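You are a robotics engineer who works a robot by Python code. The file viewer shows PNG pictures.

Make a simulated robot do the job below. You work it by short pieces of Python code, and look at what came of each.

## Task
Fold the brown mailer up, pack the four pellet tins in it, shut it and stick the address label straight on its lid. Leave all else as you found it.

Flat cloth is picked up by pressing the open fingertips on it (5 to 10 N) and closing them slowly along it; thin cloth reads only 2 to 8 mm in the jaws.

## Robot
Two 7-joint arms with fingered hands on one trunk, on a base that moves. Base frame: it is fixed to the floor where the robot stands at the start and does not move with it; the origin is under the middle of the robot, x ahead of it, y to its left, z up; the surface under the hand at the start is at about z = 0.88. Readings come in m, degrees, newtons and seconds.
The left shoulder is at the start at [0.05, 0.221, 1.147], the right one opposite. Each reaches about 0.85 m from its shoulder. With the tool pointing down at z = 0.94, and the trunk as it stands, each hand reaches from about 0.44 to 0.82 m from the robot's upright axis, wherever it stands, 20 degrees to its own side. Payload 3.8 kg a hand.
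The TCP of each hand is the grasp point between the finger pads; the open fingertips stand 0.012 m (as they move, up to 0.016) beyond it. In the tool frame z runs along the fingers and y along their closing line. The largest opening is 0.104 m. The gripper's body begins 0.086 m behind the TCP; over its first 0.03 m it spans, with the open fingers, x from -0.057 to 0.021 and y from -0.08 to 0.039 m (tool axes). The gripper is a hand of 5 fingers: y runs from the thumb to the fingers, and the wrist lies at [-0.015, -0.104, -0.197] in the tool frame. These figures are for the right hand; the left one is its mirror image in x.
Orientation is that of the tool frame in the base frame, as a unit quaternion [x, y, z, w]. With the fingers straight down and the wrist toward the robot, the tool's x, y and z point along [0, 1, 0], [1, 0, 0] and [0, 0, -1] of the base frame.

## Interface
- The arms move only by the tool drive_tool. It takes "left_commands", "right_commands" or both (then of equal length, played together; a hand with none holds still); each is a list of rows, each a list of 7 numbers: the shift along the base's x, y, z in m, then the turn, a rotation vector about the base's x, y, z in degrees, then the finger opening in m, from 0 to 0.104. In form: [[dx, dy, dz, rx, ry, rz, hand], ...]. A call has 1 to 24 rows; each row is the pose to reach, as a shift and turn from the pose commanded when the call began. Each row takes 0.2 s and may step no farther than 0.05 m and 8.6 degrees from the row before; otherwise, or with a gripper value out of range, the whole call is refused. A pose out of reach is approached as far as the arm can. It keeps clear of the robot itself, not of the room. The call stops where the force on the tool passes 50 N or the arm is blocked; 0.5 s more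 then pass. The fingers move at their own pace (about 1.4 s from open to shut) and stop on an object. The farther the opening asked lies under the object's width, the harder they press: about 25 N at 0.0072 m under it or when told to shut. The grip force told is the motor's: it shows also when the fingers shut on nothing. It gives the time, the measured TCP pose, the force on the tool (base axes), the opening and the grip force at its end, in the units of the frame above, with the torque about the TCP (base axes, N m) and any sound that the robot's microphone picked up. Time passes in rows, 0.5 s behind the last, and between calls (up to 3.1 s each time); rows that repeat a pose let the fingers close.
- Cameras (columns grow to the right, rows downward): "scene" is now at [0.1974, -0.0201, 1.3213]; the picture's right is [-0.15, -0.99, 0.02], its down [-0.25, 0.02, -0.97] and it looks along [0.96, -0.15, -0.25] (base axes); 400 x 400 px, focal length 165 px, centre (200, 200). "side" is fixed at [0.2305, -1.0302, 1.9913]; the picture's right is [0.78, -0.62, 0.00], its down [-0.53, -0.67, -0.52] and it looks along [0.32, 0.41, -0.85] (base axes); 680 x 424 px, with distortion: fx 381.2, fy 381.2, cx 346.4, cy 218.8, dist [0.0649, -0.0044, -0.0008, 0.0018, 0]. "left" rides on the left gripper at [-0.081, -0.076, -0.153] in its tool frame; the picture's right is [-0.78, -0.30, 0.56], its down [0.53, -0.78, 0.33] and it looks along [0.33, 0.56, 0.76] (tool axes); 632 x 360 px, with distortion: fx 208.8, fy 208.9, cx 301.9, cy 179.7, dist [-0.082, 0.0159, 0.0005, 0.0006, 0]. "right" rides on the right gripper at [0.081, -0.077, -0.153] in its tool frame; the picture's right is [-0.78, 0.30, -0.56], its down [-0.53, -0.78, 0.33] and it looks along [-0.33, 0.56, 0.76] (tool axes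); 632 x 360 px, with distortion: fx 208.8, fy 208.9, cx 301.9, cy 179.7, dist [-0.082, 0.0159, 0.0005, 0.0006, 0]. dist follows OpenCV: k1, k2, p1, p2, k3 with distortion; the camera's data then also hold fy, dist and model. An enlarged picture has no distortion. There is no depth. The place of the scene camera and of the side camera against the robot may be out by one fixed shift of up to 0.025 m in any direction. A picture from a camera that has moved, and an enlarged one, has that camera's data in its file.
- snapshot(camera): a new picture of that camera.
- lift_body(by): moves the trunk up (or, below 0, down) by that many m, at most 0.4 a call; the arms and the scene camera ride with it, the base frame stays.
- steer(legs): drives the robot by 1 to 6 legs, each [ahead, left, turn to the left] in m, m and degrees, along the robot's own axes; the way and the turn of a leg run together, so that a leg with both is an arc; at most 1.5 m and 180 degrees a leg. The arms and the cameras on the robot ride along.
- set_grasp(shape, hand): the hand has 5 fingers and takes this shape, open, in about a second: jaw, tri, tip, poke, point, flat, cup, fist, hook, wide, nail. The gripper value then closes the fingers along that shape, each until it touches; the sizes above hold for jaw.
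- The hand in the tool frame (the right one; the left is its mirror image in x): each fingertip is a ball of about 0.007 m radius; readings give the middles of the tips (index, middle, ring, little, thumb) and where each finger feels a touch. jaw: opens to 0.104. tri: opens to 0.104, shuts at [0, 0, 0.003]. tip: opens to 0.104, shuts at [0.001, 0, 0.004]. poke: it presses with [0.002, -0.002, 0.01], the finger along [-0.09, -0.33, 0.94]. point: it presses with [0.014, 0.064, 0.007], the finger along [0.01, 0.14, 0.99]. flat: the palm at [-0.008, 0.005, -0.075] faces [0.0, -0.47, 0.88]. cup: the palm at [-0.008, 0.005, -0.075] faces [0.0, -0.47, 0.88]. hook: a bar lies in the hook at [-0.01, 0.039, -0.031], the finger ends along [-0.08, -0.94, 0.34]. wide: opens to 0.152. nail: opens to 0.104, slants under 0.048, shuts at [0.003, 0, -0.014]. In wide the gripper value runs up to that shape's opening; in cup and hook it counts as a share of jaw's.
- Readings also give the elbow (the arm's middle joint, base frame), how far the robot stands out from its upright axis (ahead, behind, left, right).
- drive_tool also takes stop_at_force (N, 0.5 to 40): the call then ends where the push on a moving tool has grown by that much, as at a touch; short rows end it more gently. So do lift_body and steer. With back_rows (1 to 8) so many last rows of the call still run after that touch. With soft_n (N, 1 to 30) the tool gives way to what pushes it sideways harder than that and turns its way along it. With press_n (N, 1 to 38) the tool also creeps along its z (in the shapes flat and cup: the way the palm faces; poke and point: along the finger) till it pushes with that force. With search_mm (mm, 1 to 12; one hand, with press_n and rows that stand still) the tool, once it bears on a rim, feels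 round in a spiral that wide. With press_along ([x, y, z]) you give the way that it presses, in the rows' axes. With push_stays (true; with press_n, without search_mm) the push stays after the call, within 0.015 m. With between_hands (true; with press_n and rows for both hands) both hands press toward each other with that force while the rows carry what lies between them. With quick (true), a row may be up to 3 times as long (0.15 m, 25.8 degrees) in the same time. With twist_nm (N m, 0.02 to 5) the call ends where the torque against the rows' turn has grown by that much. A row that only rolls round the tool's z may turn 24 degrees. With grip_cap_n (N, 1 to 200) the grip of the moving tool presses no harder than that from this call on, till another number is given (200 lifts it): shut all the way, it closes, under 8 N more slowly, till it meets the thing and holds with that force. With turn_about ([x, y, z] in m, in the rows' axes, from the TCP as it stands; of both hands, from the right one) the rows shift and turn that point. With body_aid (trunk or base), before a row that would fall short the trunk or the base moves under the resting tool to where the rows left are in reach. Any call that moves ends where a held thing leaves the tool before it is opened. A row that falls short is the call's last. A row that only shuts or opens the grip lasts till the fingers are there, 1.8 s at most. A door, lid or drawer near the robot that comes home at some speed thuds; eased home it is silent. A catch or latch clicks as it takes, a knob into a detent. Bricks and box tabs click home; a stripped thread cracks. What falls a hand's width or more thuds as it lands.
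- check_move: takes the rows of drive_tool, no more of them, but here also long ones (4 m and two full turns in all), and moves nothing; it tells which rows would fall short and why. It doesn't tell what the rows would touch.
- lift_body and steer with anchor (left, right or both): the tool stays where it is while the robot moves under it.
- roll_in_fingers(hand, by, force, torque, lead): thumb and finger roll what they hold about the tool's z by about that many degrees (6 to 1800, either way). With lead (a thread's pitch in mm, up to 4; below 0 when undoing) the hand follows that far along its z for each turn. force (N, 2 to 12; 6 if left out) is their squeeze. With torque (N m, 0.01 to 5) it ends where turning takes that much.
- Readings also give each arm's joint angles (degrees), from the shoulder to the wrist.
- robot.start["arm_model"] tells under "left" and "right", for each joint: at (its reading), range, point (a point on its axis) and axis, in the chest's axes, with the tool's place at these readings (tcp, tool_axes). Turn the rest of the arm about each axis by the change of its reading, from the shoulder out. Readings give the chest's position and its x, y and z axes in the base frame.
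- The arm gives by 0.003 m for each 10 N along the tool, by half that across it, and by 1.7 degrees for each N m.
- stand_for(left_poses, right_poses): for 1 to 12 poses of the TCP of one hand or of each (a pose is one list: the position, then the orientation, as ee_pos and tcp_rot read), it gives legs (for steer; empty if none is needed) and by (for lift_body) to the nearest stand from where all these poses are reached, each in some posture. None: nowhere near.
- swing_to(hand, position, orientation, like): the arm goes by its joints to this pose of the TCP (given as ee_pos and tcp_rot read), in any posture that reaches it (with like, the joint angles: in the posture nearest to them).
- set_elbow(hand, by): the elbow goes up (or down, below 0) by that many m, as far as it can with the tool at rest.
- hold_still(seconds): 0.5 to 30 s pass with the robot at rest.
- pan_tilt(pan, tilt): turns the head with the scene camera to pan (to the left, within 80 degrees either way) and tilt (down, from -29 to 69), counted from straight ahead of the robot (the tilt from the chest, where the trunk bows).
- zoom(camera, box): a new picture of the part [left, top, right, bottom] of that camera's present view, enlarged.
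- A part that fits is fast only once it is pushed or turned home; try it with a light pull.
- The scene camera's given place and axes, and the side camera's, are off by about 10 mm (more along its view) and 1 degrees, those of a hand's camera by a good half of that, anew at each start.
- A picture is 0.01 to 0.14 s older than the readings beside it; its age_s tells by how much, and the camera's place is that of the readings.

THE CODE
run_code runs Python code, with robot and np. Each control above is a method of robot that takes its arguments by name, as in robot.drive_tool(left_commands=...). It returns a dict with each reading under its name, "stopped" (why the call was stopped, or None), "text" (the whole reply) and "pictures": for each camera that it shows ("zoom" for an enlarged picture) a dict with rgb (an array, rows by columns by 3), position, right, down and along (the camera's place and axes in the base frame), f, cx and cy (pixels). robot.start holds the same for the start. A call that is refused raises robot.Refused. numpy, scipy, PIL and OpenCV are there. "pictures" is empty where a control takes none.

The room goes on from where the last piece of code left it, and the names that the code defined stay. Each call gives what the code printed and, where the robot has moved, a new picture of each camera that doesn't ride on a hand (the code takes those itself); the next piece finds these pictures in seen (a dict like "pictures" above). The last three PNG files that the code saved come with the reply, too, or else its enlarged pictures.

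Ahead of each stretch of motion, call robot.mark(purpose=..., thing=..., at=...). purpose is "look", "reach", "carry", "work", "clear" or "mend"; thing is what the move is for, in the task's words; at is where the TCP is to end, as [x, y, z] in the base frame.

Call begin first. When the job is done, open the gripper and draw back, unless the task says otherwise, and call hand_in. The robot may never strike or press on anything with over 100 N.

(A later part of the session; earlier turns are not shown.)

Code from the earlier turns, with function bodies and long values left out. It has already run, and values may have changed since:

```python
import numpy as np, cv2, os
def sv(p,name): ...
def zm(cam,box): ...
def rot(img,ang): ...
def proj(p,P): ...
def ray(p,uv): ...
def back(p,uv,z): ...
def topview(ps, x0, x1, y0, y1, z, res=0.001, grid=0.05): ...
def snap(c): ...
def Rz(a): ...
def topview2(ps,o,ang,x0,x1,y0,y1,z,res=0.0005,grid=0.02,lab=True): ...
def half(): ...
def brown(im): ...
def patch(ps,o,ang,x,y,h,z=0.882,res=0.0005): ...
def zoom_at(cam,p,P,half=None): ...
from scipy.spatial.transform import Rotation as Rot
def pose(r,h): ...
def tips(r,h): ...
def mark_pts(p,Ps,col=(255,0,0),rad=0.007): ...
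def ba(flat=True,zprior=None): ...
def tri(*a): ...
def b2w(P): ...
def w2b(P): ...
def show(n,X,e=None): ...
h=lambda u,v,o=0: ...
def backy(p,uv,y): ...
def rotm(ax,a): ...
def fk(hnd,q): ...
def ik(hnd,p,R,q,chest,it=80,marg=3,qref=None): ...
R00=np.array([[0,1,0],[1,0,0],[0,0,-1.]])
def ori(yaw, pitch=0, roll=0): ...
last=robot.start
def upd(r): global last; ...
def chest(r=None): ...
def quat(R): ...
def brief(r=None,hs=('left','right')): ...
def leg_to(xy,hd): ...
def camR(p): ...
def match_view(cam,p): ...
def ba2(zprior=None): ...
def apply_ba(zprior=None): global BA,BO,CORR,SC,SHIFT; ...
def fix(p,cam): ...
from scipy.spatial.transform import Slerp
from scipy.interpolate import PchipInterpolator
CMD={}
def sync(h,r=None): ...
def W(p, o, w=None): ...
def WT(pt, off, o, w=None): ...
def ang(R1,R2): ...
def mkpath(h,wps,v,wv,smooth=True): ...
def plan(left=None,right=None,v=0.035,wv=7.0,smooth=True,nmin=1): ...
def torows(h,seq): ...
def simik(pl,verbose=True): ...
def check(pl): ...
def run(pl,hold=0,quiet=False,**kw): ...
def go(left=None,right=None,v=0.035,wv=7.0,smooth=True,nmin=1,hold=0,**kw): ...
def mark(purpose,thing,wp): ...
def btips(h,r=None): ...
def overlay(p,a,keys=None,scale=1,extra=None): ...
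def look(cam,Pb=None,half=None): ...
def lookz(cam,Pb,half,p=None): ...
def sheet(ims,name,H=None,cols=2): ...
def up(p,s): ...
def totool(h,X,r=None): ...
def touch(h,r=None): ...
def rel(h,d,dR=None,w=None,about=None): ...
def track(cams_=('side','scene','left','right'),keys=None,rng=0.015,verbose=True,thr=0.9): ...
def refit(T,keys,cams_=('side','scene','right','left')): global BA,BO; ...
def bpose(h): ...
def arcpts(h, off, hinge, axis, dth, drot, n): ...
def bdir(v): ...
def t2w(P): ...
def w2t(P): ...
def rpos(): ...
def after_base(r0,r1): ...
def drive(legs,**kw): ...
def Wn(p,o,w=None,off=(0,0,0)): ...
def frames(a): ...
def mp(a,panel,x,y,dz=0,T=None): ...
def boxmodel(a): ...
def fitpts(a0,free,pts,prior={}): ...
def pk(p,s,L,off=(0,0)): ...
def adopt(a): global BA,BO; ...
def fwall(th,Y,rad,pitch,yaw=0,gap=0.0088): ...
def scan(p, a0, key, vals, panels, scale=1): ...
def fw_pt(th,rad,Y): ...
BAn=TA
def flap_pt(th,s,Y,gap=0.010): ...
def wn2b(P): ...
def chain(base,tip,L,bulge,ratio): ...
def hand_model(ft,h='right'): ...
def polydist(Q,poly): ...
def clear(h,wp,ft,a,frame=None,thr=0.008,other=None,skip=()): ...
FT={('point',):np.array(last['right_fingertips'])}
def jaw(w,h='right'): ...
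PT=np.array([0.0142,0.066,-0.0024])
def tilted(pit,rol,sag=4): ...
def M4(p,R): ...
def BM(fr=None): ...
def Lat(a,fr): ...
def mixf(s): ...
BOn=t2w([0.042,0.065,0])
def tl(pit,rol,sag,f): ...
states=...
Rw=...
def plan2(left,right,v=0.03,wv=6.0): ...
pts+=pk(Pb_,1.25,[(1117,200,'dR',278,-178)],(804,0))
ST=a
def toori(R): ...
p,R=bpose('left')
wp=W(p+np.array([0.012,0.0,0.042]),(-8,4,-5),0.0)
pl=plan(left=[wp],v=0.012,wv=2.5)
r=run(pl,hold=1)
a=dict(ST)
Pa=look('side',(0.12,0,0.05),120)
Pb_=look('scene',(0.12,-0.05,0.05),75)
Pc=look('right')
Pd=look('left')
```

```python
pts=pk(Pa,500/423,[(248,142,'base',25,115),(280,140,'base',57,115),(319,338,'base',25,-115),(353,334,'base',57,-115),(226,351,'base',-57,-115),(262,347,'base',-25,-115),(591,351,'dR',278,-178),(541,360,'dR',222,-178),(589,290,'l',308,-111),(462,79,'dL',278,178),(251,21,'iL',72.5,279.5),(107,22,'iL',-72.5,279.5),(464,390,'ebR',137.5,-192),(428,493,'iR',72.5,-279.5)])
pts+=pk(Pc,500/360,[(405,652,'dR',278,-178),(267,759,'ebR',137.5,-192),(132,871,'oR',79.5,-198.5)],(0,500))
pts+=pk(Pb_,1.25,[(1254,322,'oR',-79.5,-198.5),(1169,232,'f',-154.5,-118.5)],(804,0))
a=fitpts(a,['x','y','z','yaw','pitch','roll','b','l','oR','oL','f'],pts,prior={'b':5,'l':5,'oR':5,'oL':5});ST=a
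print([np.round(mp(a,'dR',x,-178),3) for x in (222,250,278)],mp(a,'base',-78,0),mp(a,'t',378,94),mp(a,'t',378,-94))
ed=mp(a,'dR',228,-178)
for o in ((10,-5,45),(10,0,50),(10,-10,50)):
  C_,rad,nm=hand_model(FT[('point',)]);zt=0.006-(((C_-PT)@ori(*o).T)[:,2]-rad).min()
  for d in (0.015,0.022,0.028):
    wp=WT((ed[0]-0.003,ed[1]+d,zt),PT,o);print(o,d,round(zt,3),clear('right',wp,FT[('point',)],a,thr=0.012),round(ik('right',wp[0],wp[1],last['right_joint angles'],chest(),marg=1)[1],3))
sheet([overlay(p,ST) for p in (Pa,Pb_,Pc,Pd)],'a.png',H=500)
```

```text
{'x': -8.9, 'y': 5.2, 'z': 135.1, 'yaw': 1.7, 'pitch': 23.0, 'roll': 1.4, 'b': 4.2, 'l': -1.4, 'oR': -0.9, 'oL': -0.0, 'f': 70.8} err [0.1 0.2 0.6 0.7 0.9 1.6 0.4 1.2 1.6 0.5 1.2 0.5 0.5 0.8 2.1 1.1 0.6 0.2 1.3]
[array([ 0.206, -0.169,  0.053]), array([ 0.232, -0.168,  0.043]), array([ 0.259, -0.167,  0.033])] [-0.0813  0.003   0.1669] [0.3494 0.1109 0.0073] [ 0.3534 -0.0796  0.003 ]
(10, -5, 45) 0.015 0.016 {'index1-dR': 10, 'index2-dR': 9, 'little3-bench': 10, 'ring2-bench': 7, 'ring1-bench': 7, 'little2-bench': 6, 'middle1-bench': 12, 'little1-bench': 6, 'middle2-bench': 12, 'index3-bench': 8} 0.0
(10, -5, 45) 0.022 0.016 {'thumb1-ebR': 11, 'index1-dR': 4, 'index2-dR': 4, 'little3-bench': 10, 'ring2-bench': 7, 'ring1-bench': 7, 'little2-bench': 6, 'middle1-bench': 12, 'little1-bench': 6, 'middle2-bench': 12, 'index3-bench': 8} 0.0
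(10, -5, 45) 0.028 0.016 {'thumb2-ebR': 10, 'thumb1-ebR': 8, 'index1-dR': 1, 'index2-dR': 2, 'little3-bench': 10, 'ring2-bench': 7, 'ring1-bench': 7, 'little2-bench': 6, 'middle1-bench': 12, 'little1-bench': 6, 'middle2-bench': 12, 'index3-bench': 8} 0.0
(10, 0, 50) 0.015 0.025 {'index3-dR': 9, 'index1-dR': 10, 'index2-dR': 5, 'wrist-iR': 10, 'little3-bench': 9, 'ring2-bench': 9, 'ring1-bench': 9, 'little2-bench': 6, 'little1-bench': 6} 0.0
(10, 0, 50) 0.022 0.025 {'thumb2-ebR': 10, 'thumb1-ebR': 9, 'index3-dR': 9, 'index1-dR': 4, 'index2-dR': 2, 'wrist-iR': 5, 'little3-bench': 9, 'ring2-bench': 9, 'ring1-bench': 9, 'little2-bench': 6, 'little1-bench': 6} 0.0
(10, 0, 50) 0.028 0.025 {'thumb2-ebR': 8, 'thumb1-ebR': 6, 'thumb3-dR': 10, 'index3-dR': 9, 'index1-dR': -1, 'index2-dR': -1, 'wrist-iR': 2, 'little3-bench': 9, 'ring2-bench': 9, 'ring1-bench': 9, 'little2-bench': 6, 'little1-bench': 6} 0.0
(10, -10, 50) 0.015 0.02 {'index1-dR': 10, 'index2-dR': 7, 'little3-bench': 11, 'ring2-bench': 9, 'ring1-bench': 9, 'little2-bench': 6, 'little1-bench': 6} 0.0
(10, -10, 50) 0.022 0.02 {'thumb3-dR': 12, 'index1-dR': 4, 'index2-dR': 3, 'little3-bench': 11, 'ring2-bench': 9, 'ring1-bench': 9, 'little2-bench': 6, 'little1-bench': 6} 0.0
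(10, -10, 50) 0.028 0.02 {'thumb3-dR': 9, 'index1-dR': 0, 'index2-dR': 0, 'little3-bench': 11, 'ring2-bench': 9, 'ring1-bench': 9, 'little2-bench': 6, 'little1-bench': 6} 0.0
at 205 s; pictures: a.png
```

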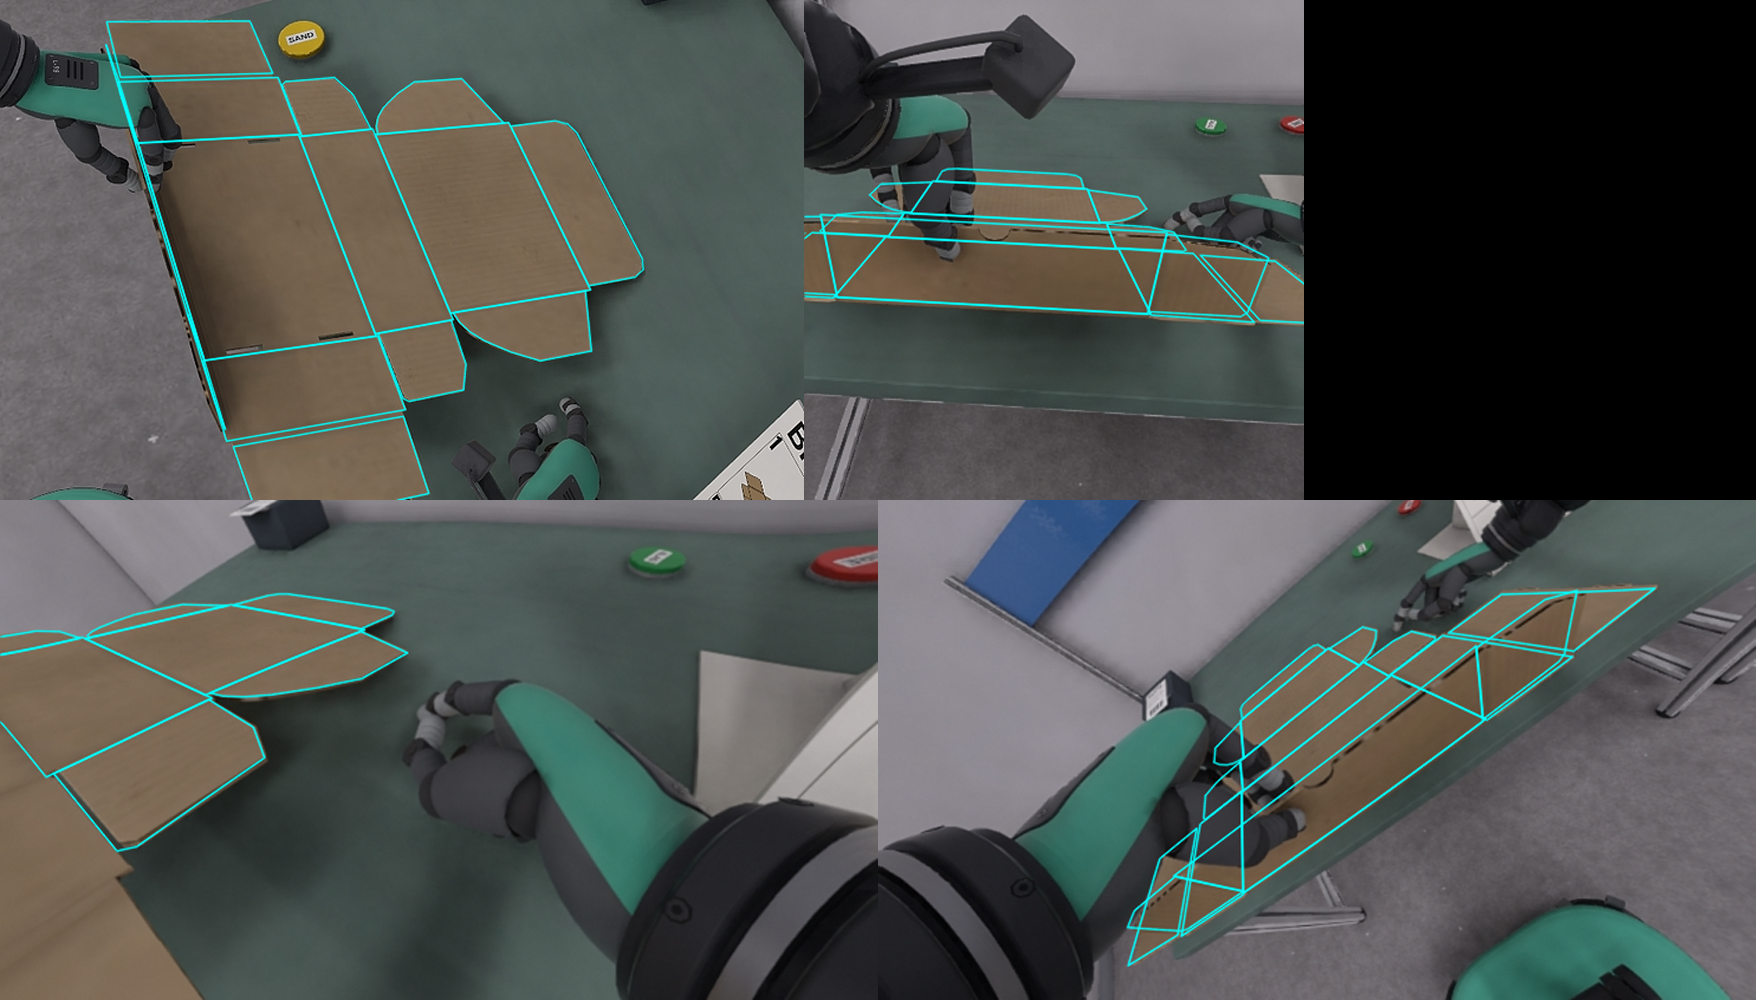

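```python
w_in=WT((ed[0]-0.003,ed[1]+0.024,0.0165),PT,(10,-5,45))
mark('reach','lid flap of the mailer',w_in)
r=go(right=[WT((ed[0]-0.002,-0.18,0.0175),PT,(10,-5,45)),w_in],v=0.012,quiet=True)
Lw=[W((-0.086,0.031,0.17),(-8.5,10,-3),0.0),W((-0.097,0.030,0.10),(-8.5,19,-1),0.0),W((-0.105,0.029,0.046),(-8.5,26,0),0.0)]
Rw=[WT((0.220,-0.150,0.024),PT,(10,-4,50)),WT((0.229,-0.153,0.031),PT,(10,-2,55)),WT((0.231,-0.154,0.039),PT,(10,0,60))]
pl=plan2(Lw,Rw,v=0.016,wv=3);print(simik(pl));print([clear('right',w_,FT[('point',)],None) for w_ in Rw])
mark('carry','brown mailer',Lw[-1])
r=run(pl,hold=1);print(touch('right'))
Pa=look('side',(0.12,0,0.03),120);Pb_=look('scene',(0.08,-0.05,0.03),85);Pc=look('right');Pd=look('left')
sheet([Pa,Pb_,Pc,Pd],'a.png',H=500)
```

```text
left 12 rows; worst 0.0 q end [ 40.  49. -80. 136. -17. -74.  79.] elbow [-0.36  0.39  0.19] wrist [-0.28  0.07  0.18]
right 12 rows; worst 0.0002 q end [ 51.  21. -22.  36.  99. -59. -16.] elbow [-0.22 -0.34  0.19] wrist [ 0.09 -0.36  0.11]
{'left': np.float64(4.995368667733749e-06), 'right': np.float64(0.0001559779000422434)}
[{'little2-bench': 8, 'little1-bench': 8}, {'little2-bench': 7, 'little1-bench': 7}, {}]
t 209.9 stopped: None
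left box [-106.5   29.9   49.6] F(box) [-1.9  0.8  5. ] w 0.0001 gf 14.6 jaw q [40.8, 49.7, -80.0, 137.3, -16.5, -74.6, 78.7]
right box [ 167.5 -170.3   25.4] F(box) [-0.   0.7 -0.5] w 0.096 gf 0.1 point q [50.6, 21.4, -22.0, 37.6, 98.1, -58.9, -14.4]
  > left_touch: [[-0.0065, 0.0008, 0.004], [0.0088, -0.0018, 0.0039], -, -, [0.0009, -0.0036, 0.0016]]
  > left joints allow a turn about the tool's z of: [320.0, -90.0]
  > right joints allow a turn about the tool's z of: [70.0, -10.0]
None
at 210 s; pictures: scene, side, a.png
```

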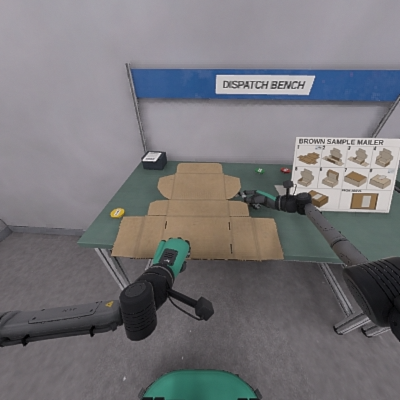

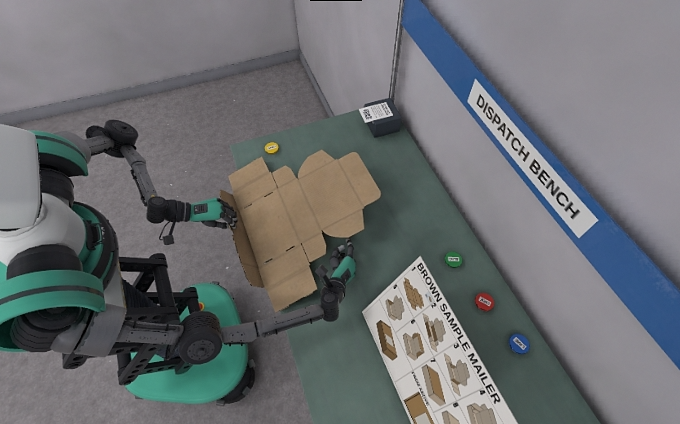

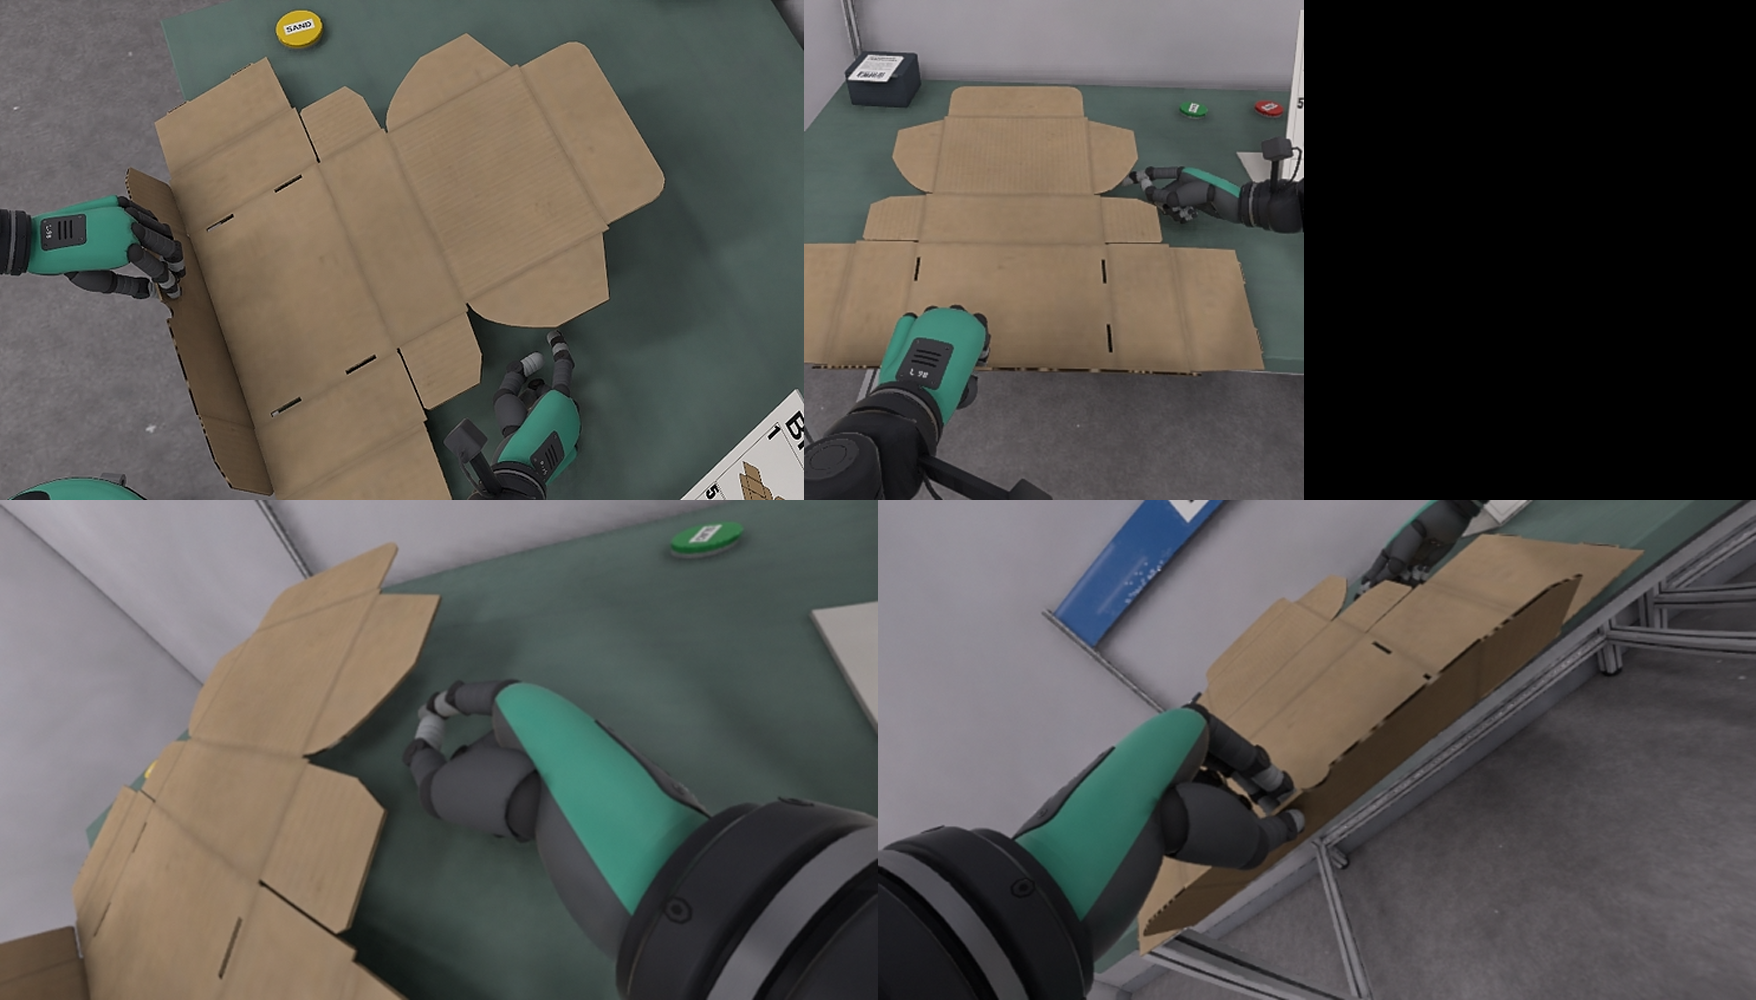

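```python
pts=pk(Pa,500/423,[(275,191,'base',25,115),(302,177,'base',57,115),(347,372,'base',25,-115),(375,357,'base',57,-115),(272,414,'base',-57,-115),(300,399,'base',-25,-115),(608,298,'dR',278,-178),(607,227,'l',308,-111),(466,33,'dL',278,178),(267,57,'iL',72.5,279.5),(156,121,'iL',-72.5,279.5),(479,381,'ebR',137.5,-192),(126,170,'efL',-137.5,192)])
pts+=pk(Pc,500/360,[(439,595,'dR',278,-178),(385,812,'ebR',137.5,-192),(355,949,'oR',79.5,-198.5)],(0,500))
pts+=pk(Pb_,1.25,[(1134,130,'dR',278,-178),(899,129,'dL',278,178),(1236,250,'iR',72.5,-279.5),(1264,370,'iR',-72.5,-279.5),(1104,260,'base',57,-115),(1110,351,'base',-57,-115),(918,258,'base',57,115)],(804,0))
a=dict(ST);a.update(pitch=-12,z=10,roll=0)
a=fitpts(a,['x','y','z','yaw','pitch','roll','b','l','oR','oL','f','t'],pts,prior={'b':10,'l':10,'oR':5,'oL':5,'t':5});ST=a
print([np.round(mp(a,'dR',x,-178),3) for x in (222,250,278)],mp(a,'base',-78,0),mp(a,'t',378,94),mp(a,'t',378,-94),btips('right')[0])
print('table depth of front crease ends',w2t(b2w(mp(a,'base',-78,120))),w2t(b2w(mp(a,'base',-78,-120))),'inner wall corners',w2t(b2w(mp(a,'iL',-72,279))),w2t(b2w(mp(a,'iR',-72,-279))))
sheet([overlay(p,ST) for p in (Pa,Pb_,Pc,Pd)],'a.png',H=500)
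```

```text
{'x': 1.4, 'y': 3.5, 'z': 16.0, 'yaw': 2.5, 'pitch': -17.5, 'roll': -1.2, 'b': 0.3, 'l': -3.7, 'oR': 0.3, 'oL': 1.5, 'f': 70.5, 't': 2.4} err [1.1 0.2 1.7 0.2 1.  0.5 1.3 1.1 1.7 0.4 2.3 1.4 0.1 2.1 1.  1.  1.5 1.1 2.2 0.5 2.  1.8 0.8]
[array([ 0.223, -0.167,  0.085]), array([ 0.251, -0.166,  0.091]), array([ 0.278, -0.165,  0.098])] [-0.0743  0.0002 -0.0068] [0.3655 0.1147 0.1205] [ 0.3727 -0.0758  0.1242] [ 0.229  -0.1536  0.0364]
table depth of front crease ends [-0.0368  0.1868 -0.0092] [-0.0277 -0.0564 -0.0045] inner wall corners [-0.0384  0.3481 -0.0064] [-0.0161 -0.2172  0.0013]
at 210 s; pictures: a.png
```

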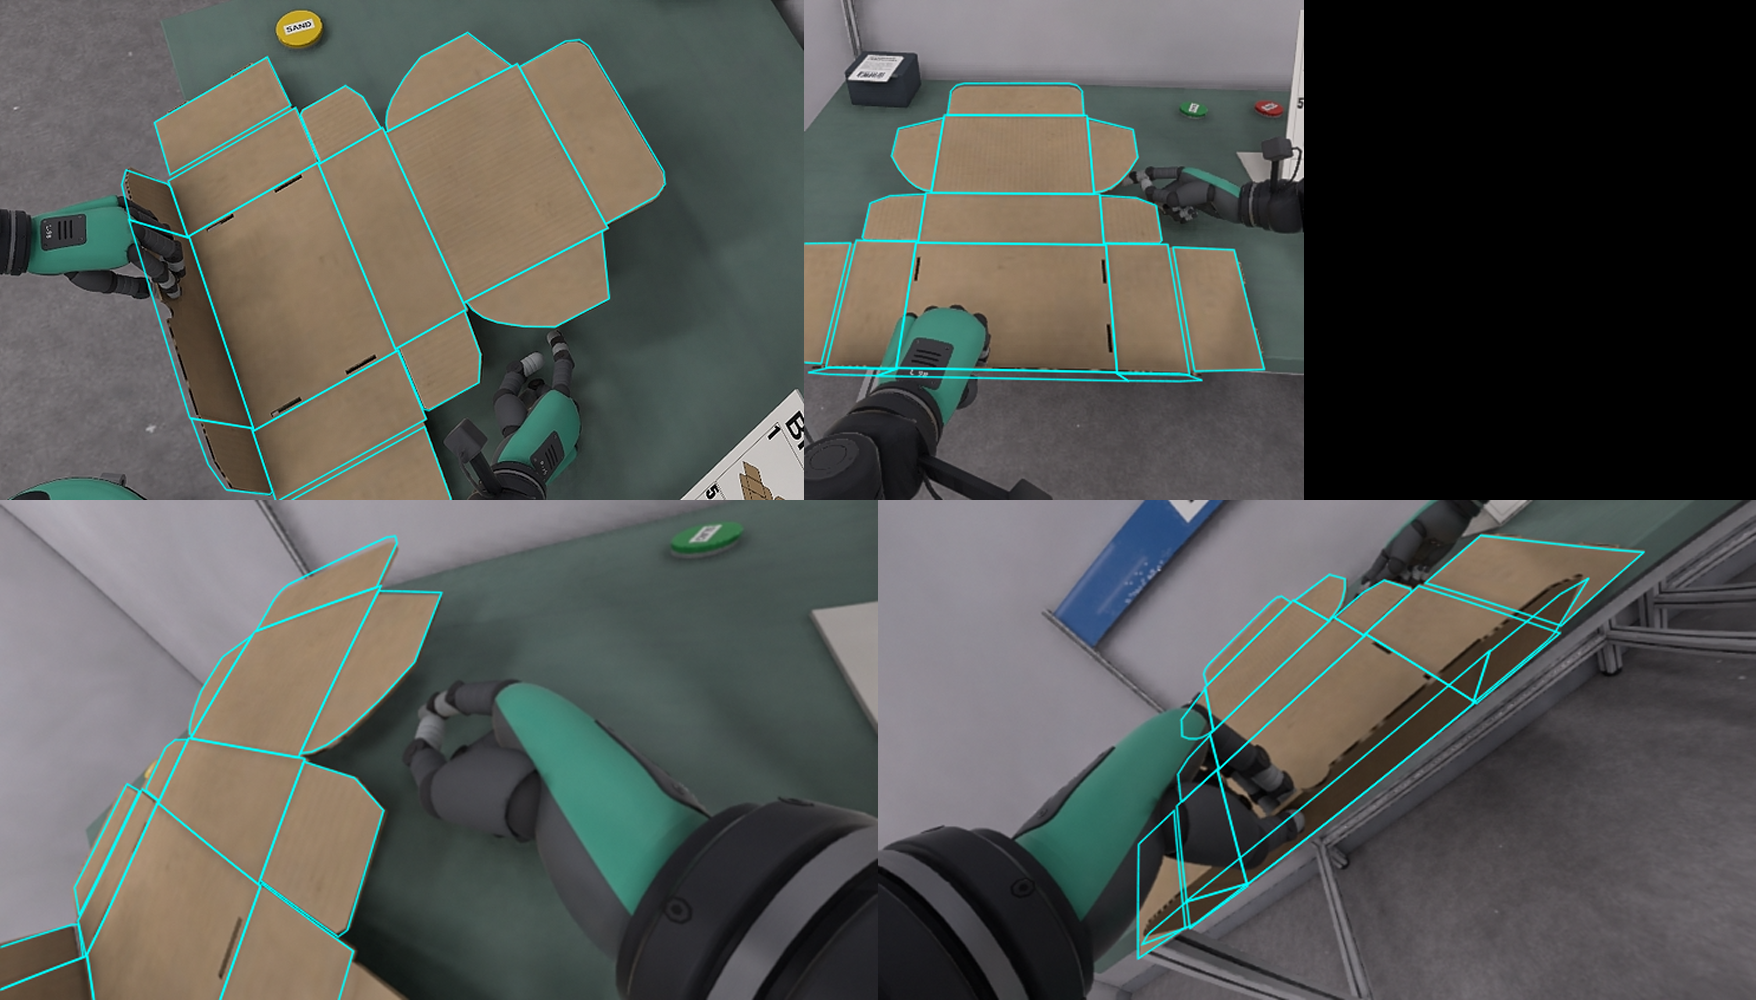

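```python
for o in ((10,0,60),(15,0,65),(20,5,65),(20,10,70),(25,15,70)):
    for P in ((0.235,-0.138,0.055),(0.245,-0.138,0.06)):
        wp=WT(P,PT,o);q,e,_=ik('right',wp[0],wp[1],last['right_joint angles'],chest(),marg=1)
        print(o,P,clear('right',wp,FT[('point',)],ST,thr=0.012),round(e,3),round(q[3]))
for o,P in (((-80,0,40),(0.003,0.02,0.013)),((-80,0,30),(0.005,0.01,0.013)),((-70,0,35),(0.003,0.01,0.013))):
    wl=W(P,o);q,e,_=ik('left',wl[0],wl[1],last['left_joint angles'],chest(),marg=1)
    print(o,np.round(q),round(e,3),np.round(w2b(wl[0]+jaw(0.104,'left')@wl[1].T)*1000).tolist(),[clear('left',wl,jaw(0.104,'left'),{'f':70,'b':th},thr=0.006) for th in (120,)])
```

```text
(10, 0, 60) (0.235, -0.138, 0.055) {'thumb3-dR': 1, 'thumb2-dR': 9, 'index1-dR': 5, 'index2-dR': 5} 0.0 40
(10, 0, 60) (0.245, -0.138, 0.06) {'thumb3-dR': -4, 'thumb2-dR': 3, 'index1-dR': 3, 'index2-dR': 3} 0.0 34
(15, 0, 65) (0.235, -0.138, 0.055) {'thumb3-dR': 5, 'index1-dR': 9, 'index2-dR': 9} 0.007 5
(15, 0, 65) (0.245, -0.138, 0.06) {'thumb3-dR': 0, 'thumb2-dR': 7, 'index1-dR': 8, 'index2-dR': 8} 0.01 15
(20, 5, 65) (0.235, -0.138, 0.055) {'thumb3-dR': 6, 'index1-dR': 10, 'index2-dR': 10} 0.008 18
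(20, 5, 65) (0.245, -0.138, 0.06) {'thumb3-dR': 1, 'thumb2-dR': 7, 'index1-dR': 8, 'index2-dR': 8} 0.012 13
(20, 10, 70) (0.235, -0.138, 0.055) {'thumb2-ebR': 12, 'thumb1-ebR': 11, 'thumb3-dR': 8, 'little2-bench': 11, 'little1-bench': 11, 'palm-bench': 10} 0.001 11
(20, 10, 70) (0.245, -0.138, 0.06) {'thumb3-dR': 3, 'thumb2-dR': 7, 'index1-dR': 11, 'index2-dR': 10} 0.008 4
(25, 15, 70) (0.235, -0.138, 0.055) {'thumb2-ebR': 11, 'thumb1-ebR': 10, 'thumb3-dR': 9, 'little3-bench': 10, 'little2-bench': 9, 'little1-bench': 9, 'palm-bench': 8} 0.003 12
(25, 15, 70) (0.245, -0.138, 0.06) {'thumb3-dR': 4, 'thumb2-dR': 8, 'index1-dR': 11, 'index2-dR': 11} 0.008 18
(-80, 0, 40) [  79.   44. -105.  111.   24.  -31.    6.] 0.0 [[11.0, -39.0, 7.0], [24.0, -36.0, 17.0], [35.0, -35.0, 31.0], [33.0, -33.0, 55.0], [-6.0, 79.0, 11.0]] [{'thumb3-base': 1, 'index3-base': -3, 'little3-b': 4, 'little3-l': 5, 'thumb3-bench': 3, 'index3-bench': -1}]
(-80, 0, 30) [  87.   40. -110.  105.   48.  -27.   -3.] 0.0 [[12.0, -49.0, 7.0], [27.0, -46.0, 15.0], [39.0, -45.0, 27.0], [42.0, -41.0, 51.0], [-4.0, 69.0, 11.0]] [{'middle3-base': 6, 'thumb3-base': 1, 'index3-base': -2, 'little3-b': -2, 'little2-b': -2, 'little3-l': -1, 'little2-l': -2, 'little1-l': -3, 'palm-l': -6, 'thumb3-bench': 3, 'index3-bench': 0}]
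(-70, 0, 35) [ 74.  40. -98. 110.  27. -42.  11.] 0.0 [[20.0, -47.0, 7.0], [34.0, -42.0, 16.0], [45.0, -39.0, 29.0], [45.0, -35.0, 53.0], [-16.0, 67.0, 11.0]] [{'thumb3-base': 1, 'index3-base': -2, 'little3-b': -5, 'little2-b': -3, 'little3-l': -3, 'little2-l': -3, 'little1-l': -1, 'palm-l': 2, 'thumb3-bench': 3, 'index3-bench': 0}]
at 210 s; pictures: none, as the robot has not moved
```

```python
OR=(10,0,60)
w1=WT((0.232,-0.138,0.058),PT,OR)
mark('reach','lid flap of the mailer',w1)
r=go(right=[WT((0.231,-0.142,0.045),PT,OR),w1],v=0.012,quiet=True)
mark('carry','brown mailer',rel('left',(-0.006,0,0.006)))
pl=plan2([rel('left',(-0.002,0,0.005)),rel('left',(-0.007,0,0.006),(0,0,-3))],[WT((0.231,-0.139,0.059),PT,OR),WT((0.231,-0.152,0.059),PT,OR)],v=0.004,wv=1)
r=run(pl,hold=1);print(touch('right'))
Pa=look('side',(0.12,0,0.03),120);Pb_=look('scene',(0.08,-0.05,0.03),85);Pc=look('right');Pd=look('left')
sheet([Pa,Pb_,Pc,Pd],'a.png',H=500)
```

```text
t 212.6 stopped: None
left box [-113.    29.4   53. ] F(box) [-0.2  0.8 -0.6] w 0.0001 gf 15.9 jaw q [40.7, 52.3, -80.0, 139.1, -15.9, -71.3, 78.0]
right box [ 166.8 -167.6   45.9] F(box) [-0.5 -1.1 -0.7] w 0.096 gf 0.2 point q [49.5, 23.1, -22.2, 43.6, 96.6, -58.8, -9.3]
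  > left_touch: [[-0.0062, 0.0009, 0.0042], [0.009, -0.0021, 0.0034], -, -, [0.0011, -0.0035, 0.0029]]
  > right_touch: [-, -, -, -, [0.0224, 0.0326, -0.0218]]
  > left joints allow a turn about the tool's z of: [320.0, -90.0]
  > right joints allow a turn about the tool's z of: [80.0, -10.0]
[None, None, None, None, [200.3, -169.5, 76.2]]
at 213 s; pictures: scene, side, a.png
```

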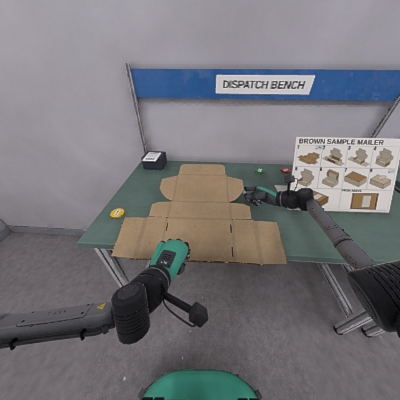

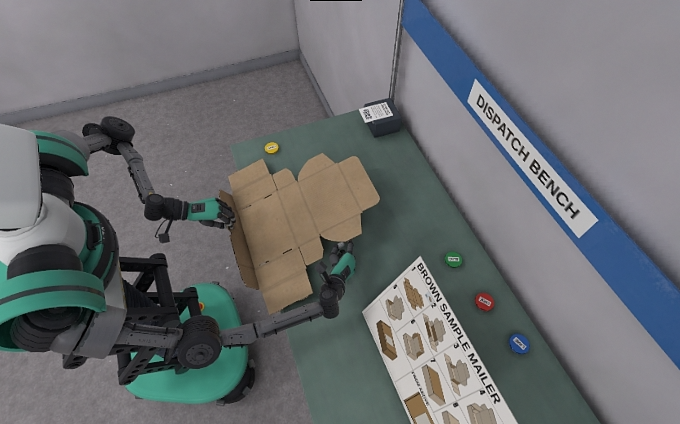

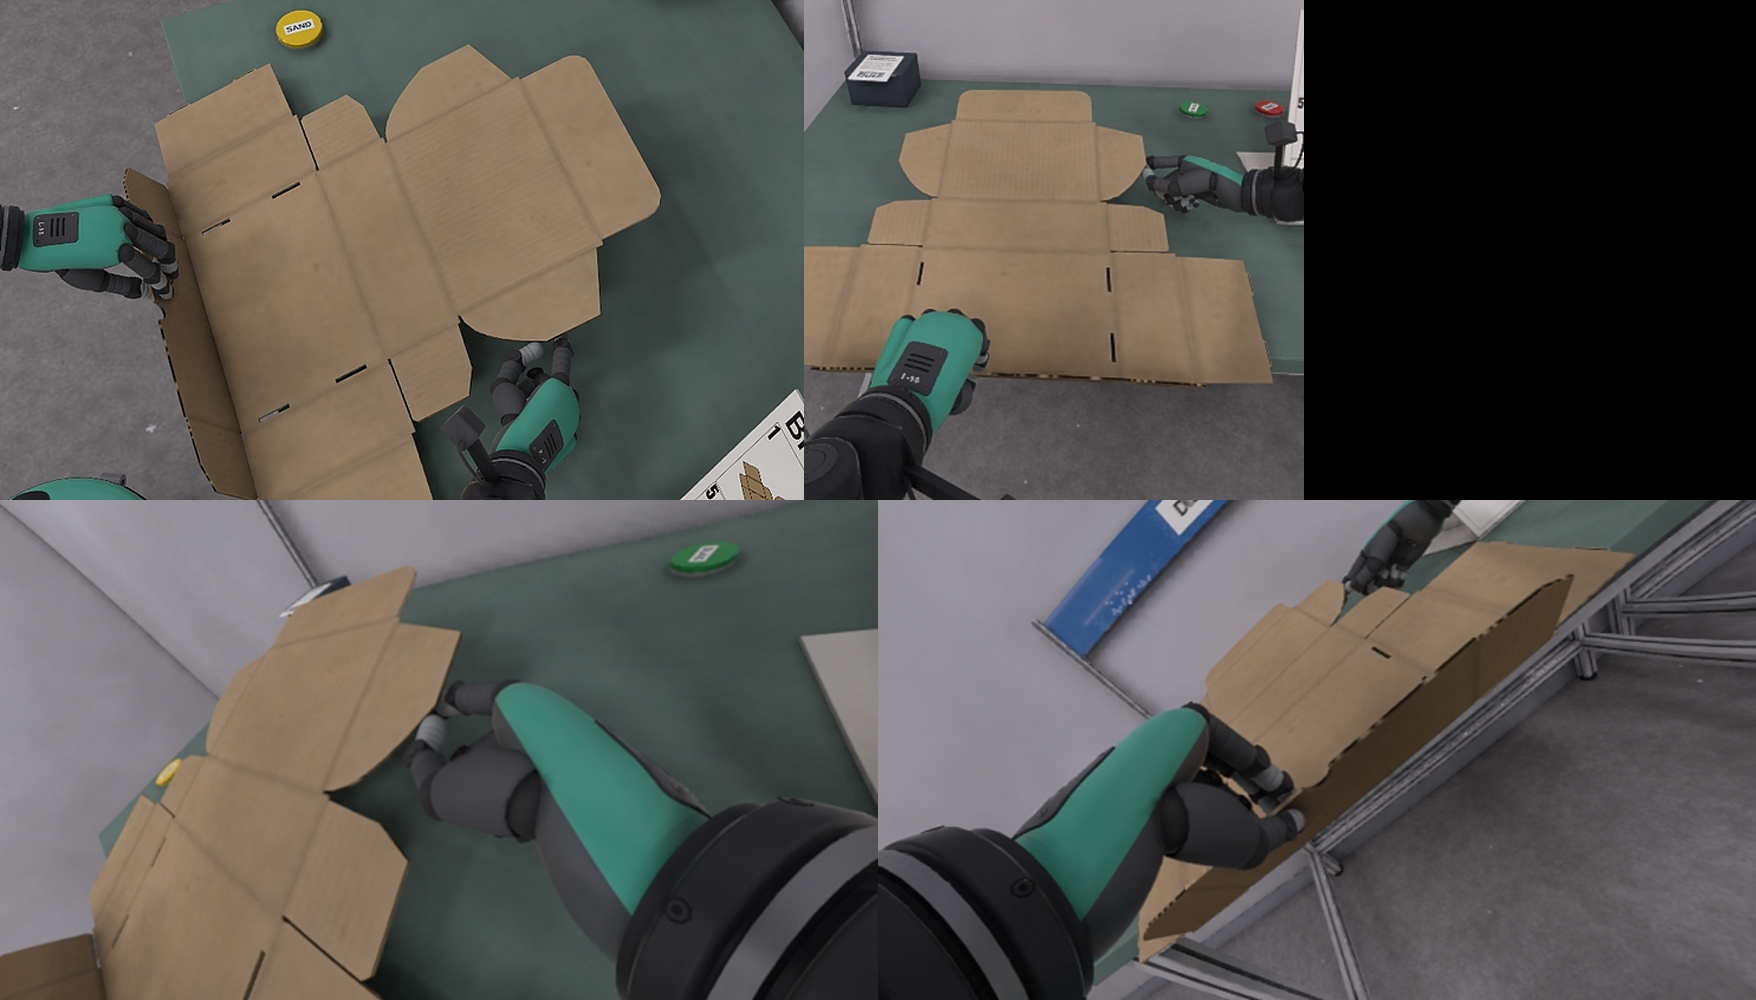

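```python
pts=pk(Pa,500/423,[(273,196,'base',25,115),(299,184,'base',57,115),(337,381,'base',25,-115),(366,367,'base',57,-115),(259,420,'base',-57,-115),(289,407,'base',-25,-115),(600,314,'dR',278,-178),(602,241,'l',308,-111),(469,45,'dL',278,178),(270,64,'iL',72.5,279.5),(155,122,'iL',-72.5,279.5),(469,395,'ebR',137.5,-192),(125,170,'efL',-137.5,192)])
pts+=pk(Pc,500/360,[(460,631,'dR',278,-178),(408,860,'ebR',137.5,-192)],(0,500))
pts+=pk(Pb_,1.25,[(1142,136,'dR',278,-178),(905,134,'dL',278,178),(1243,261,'iR',72.5,-279.5),(1272,383,'iR',-72.5,-279.5),(1108,268,'base',57,-115),(1114,361,'base',-57,-115),(922,262,'base',57,115)],(804,0))
a=fitpts(ST,['x','y','z','yaw','pitch','roll','b','l','oR','oL','f','t'],pts,prior={'b':10,'l':10,'oR':5,'oL':5,'t':5});ST=a
print([np.round(mp(a,'dR',x,-178),3) for x in (222,250,278)],mp(a,'base',-78,0),mp(a,'base',5,0),btips('right')[0])
print('inner wall corners',w2t(b2w(mp(a,'iL',-72,279))),w2t(b2w(mp(a,'iR',-72,-279))))
for o in ((12,14,60),(15,15,55),(15,20,60)):
    wp=WT((0.233,-0.147,0.06),PT,o);q,e,_=ik('right',wp[0],wp[1],last['right_joint angles'],chest(),marg=1);print(o,clear('right',wp,FT[('point',)],ST,thr=0.012),round(e,3),round(q[3]))
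OH=(-80,2,40)
p,R=bpose('left');print(p,toori(R))
Lw=[W(p,R,0.03),W(p+R@[0,0,-0.04]+[0.005,0,0.005],R,0.04),W((-0.075,0.03,0.12),(-30,15,12),0.06),W((-0.02,0.025,0.09),(-65,5,32),0.09),W((0.0,0.02,0.055),OH,0.104),W((0.003,0.02,0.028),OH,0.104)]
pl=plan(left=Lw,v=0.025);simik(pl);check(pl)
for w_ in pl['left']: print(np.round(w2b(w_[0]),3),clear('left',w_,jaw(w_[2],'left'),ST,thr=0.004))
```

```text
{'x': -6.8, 'y': -0.6, 'z': 15.2, 'yaw': 1.0, 'pitch': -15.4, 'roll': -1.9, 'b': -0.3, 'l': 0.3, 'oR': -1.0, 'oL': 2.2, 'f': 71.3, 't': 2.4} err [2.5 1.2 1.3 0.9 0.2 1.9 1.4 1.2 1.2 0.7 2.6 0.7 0.5 1.4 2.7 1.8 1.8 1.5 0.3 1.1 0.5 0.8]
[array([ 0.212, -0.177,  0.081]), array([ 0.239, -0.177,  0.089]), array([ 0.266, -0.176,  0.096])] [-0.0833 -0.0019 -0.0049] [-0.0022 -0.0005  0.0175] [ 0.2283 -0.1508  0.0569]
inner wall corners [-0.0396  0.346  -0.0063] [-0.0323 -0.2197  0.0029]
(12, 14, 60) {'thumb2-ebR': 11, 'thumb1-ebR': 10, 'thumb2-dR': -1, 'index1-dR': -1, 'index2-dR': -1, 'thumb3-dR': -6, 'index3-dR': 10} 0.0 60
(15, 15, 55) {'thumb1-ebR': 12, 'thumb2-dR': 0, 'index1-dR': -3, 'index2-dR': -3, 'thumb3-dR': -6, 'index3-dR': 9} 0.0 60
(15, 20, 60) {'thumb2-ebR': 5, 'thumb1-ebR': 4, 'thumb2-dR': -2, 'index1-dR': 0, 'index2-dR': 0, 'thumb3-dR': -5, 'index3-dR': 10, 'wrist-iR': 9} 0.0 62
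[-0.112  0.029  0.052] [-11.5  26.    0. ]
left 16 rows; worst 0.0157 q end [ 71.  47. -93. 112.  32. -32.  -7.] elbow [-0.29  0.39  0.26] wrist [-0.13  0.11  0.19]
left hand would fall short: row 4, 5 (row 4: joint 4 at its end (1 is at the shoulder); short by 0.016 m and 1.0 degrees; another posture of the arm reaches the last pose; with body_aid the robot looks for a place from which the rows are in reach)
left fingertips at the last pose, as now bent (base frame): [[0.416, -0.331, 0.902], [0.428, -0.332, 0.913], [0.438, -0.33, 0.926], [0.442, -0.334, 0.945], [0.421, -0.318, 0.907]]
[-0.112  0.029  0.052] {'thumb3-f': -3}
[-0.112  0.029  0.052] {}
[-0.119  0.031  0.074] {}
[-0.124  0.032  0.096] {}
[-0.113  0.032  0.107] {}
[-0.094  0.031  0.116] {}
[-0.077  0.03   0.12 ] {}
[-0.065  0.029  0.119] {}
[-0.055  0.029  0.116] {}
[-0.045  0.028  0.11 ] {}
[-0.035  0.027  0.103] {}
[-0.026  0.026  0.096] {}
[-0.017  0.024  0.086] {}
[-0.006  0.021  0.072] {}
[0.    0.02  0.053] {}
[0.003 0.02  0.028] {'middle3-base': -1, 'thumb3-base': 1, 'index3-base': -7}
at 213 s; pictures: scene, side
```

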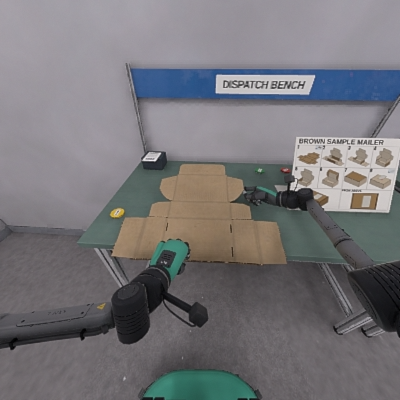

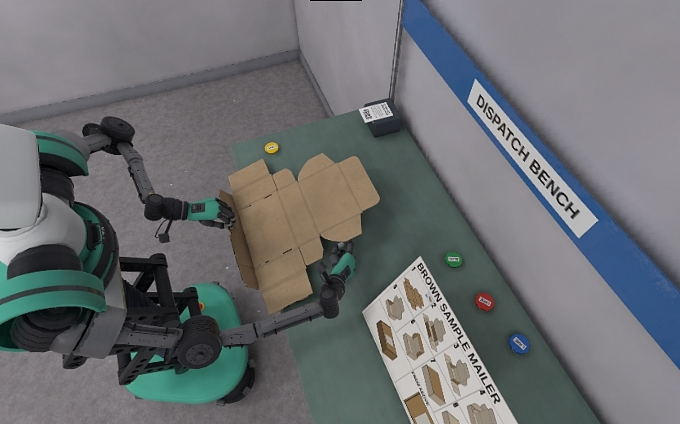

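```python
adopt_xy={'x':mp(ST,'base',-78,0)[0]*1000+79,'y':0,'yaw':ST['yaw']}
p,R=bpose('left')
Lw=[W(p,R,0.05),W(p+[0.002,-0.01,0.035],(-12,16,0),0.055),W((-0.085,0.01,0.115),(-28,10,10),0.065),W((-0.025,0.02,0.09),(-65,5,32),0.09),W((-0.002,0.02,0.06),OH,0.104),W((0.0,0.02,0.038),OH,0.104)]
pr,Rr=bpose('right');tipR=pr+Rr@PT
RR=rotm((0,1,0),np.radians(-14))@Rr
w2=WT(tipR+[0.002,0.004,0.004],PT,RR);print(clear('right',w2,FT[('point',)],ST,thr=0.012),toori(RR))
pl=plan2(Lw,[w2]*6,v=0.025,wv=6);print(simik(pl))
print([clear('left',w_,jaw(w_[2],'left'),ST,thr=0.004) for w_ in pl['left']])
mark('reach','base of the mailer',Lw[-1])
r=run(pl);print(touch('right'),touch('left'))
Pa=look('side',(0.12,0,0.03),120);Pb_=look('scene',(0.08,-0.05,0.03),85);Pc=look('right');Pd=look('left')
sheet([overlay(p,ST) for p in (Pa,Pb_,Pc,Pd)],'a.png',H=500)
```

```text
{'thumb2-dR': 6, 'index1-dR': 0, 'index2-dR': -1, 'thumb3-dR': -2, 'index3-dR': 7} [30.8 24.6 55. ]
left 19 rows; worst 0.0001 q end [ 66.  48. -87. 114.  34. -35. -12.] elbow [-0.3   0.39  0.25] wrist [-0.13  0.11  0.2 ]
right 19 rows; worst 0.0001 q end [ 46.  20. -16.  42. 101. -55. -29.] elbow [-0.24 -0.34  0.17] wrist [ 0.08 -0.36  0.1 ]
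{'left': np.float64(5.770713445790863e-05), 'right': np.float64(0.0001324793777331745)}
[{'thumb3-f': -3}, {}, {}, {}, {}, {}, {}, {}, {}, {}, {}, {}, {}, {}, {}, {}, {}, {}, {'index3-base': 3}]
t 217.0 stopped: None
left box [-1.9 19.5 38.2] F(box) [-0.5  0.2  0. ] w 0.1024 gf 0.0 jaw q [65.8, 48.0, -86.6, 114.4, 34.0, -35.2, -12.4]
right box [ 174.7 -163.7   35.3] F(box) [ 0.4  0.2 -0.4] w 0.096 gf 0.0 point q [46.1, 20.8, -18.3, 42.9, 102.8, -54.0, -28.8]
  > right_touch: [[0.0212, 0.0589, -0.0234], -, -, -, -]
  > left joints allow a turn about the tool's z of: [220.0, -160.0]
  > right joints allow a turn about the tool's z of: [100.0, -10.0]
[[225.3, -162.8, 79.0], None, None, None, None] None
at 217 s; pictures: scene, side, a.png
```

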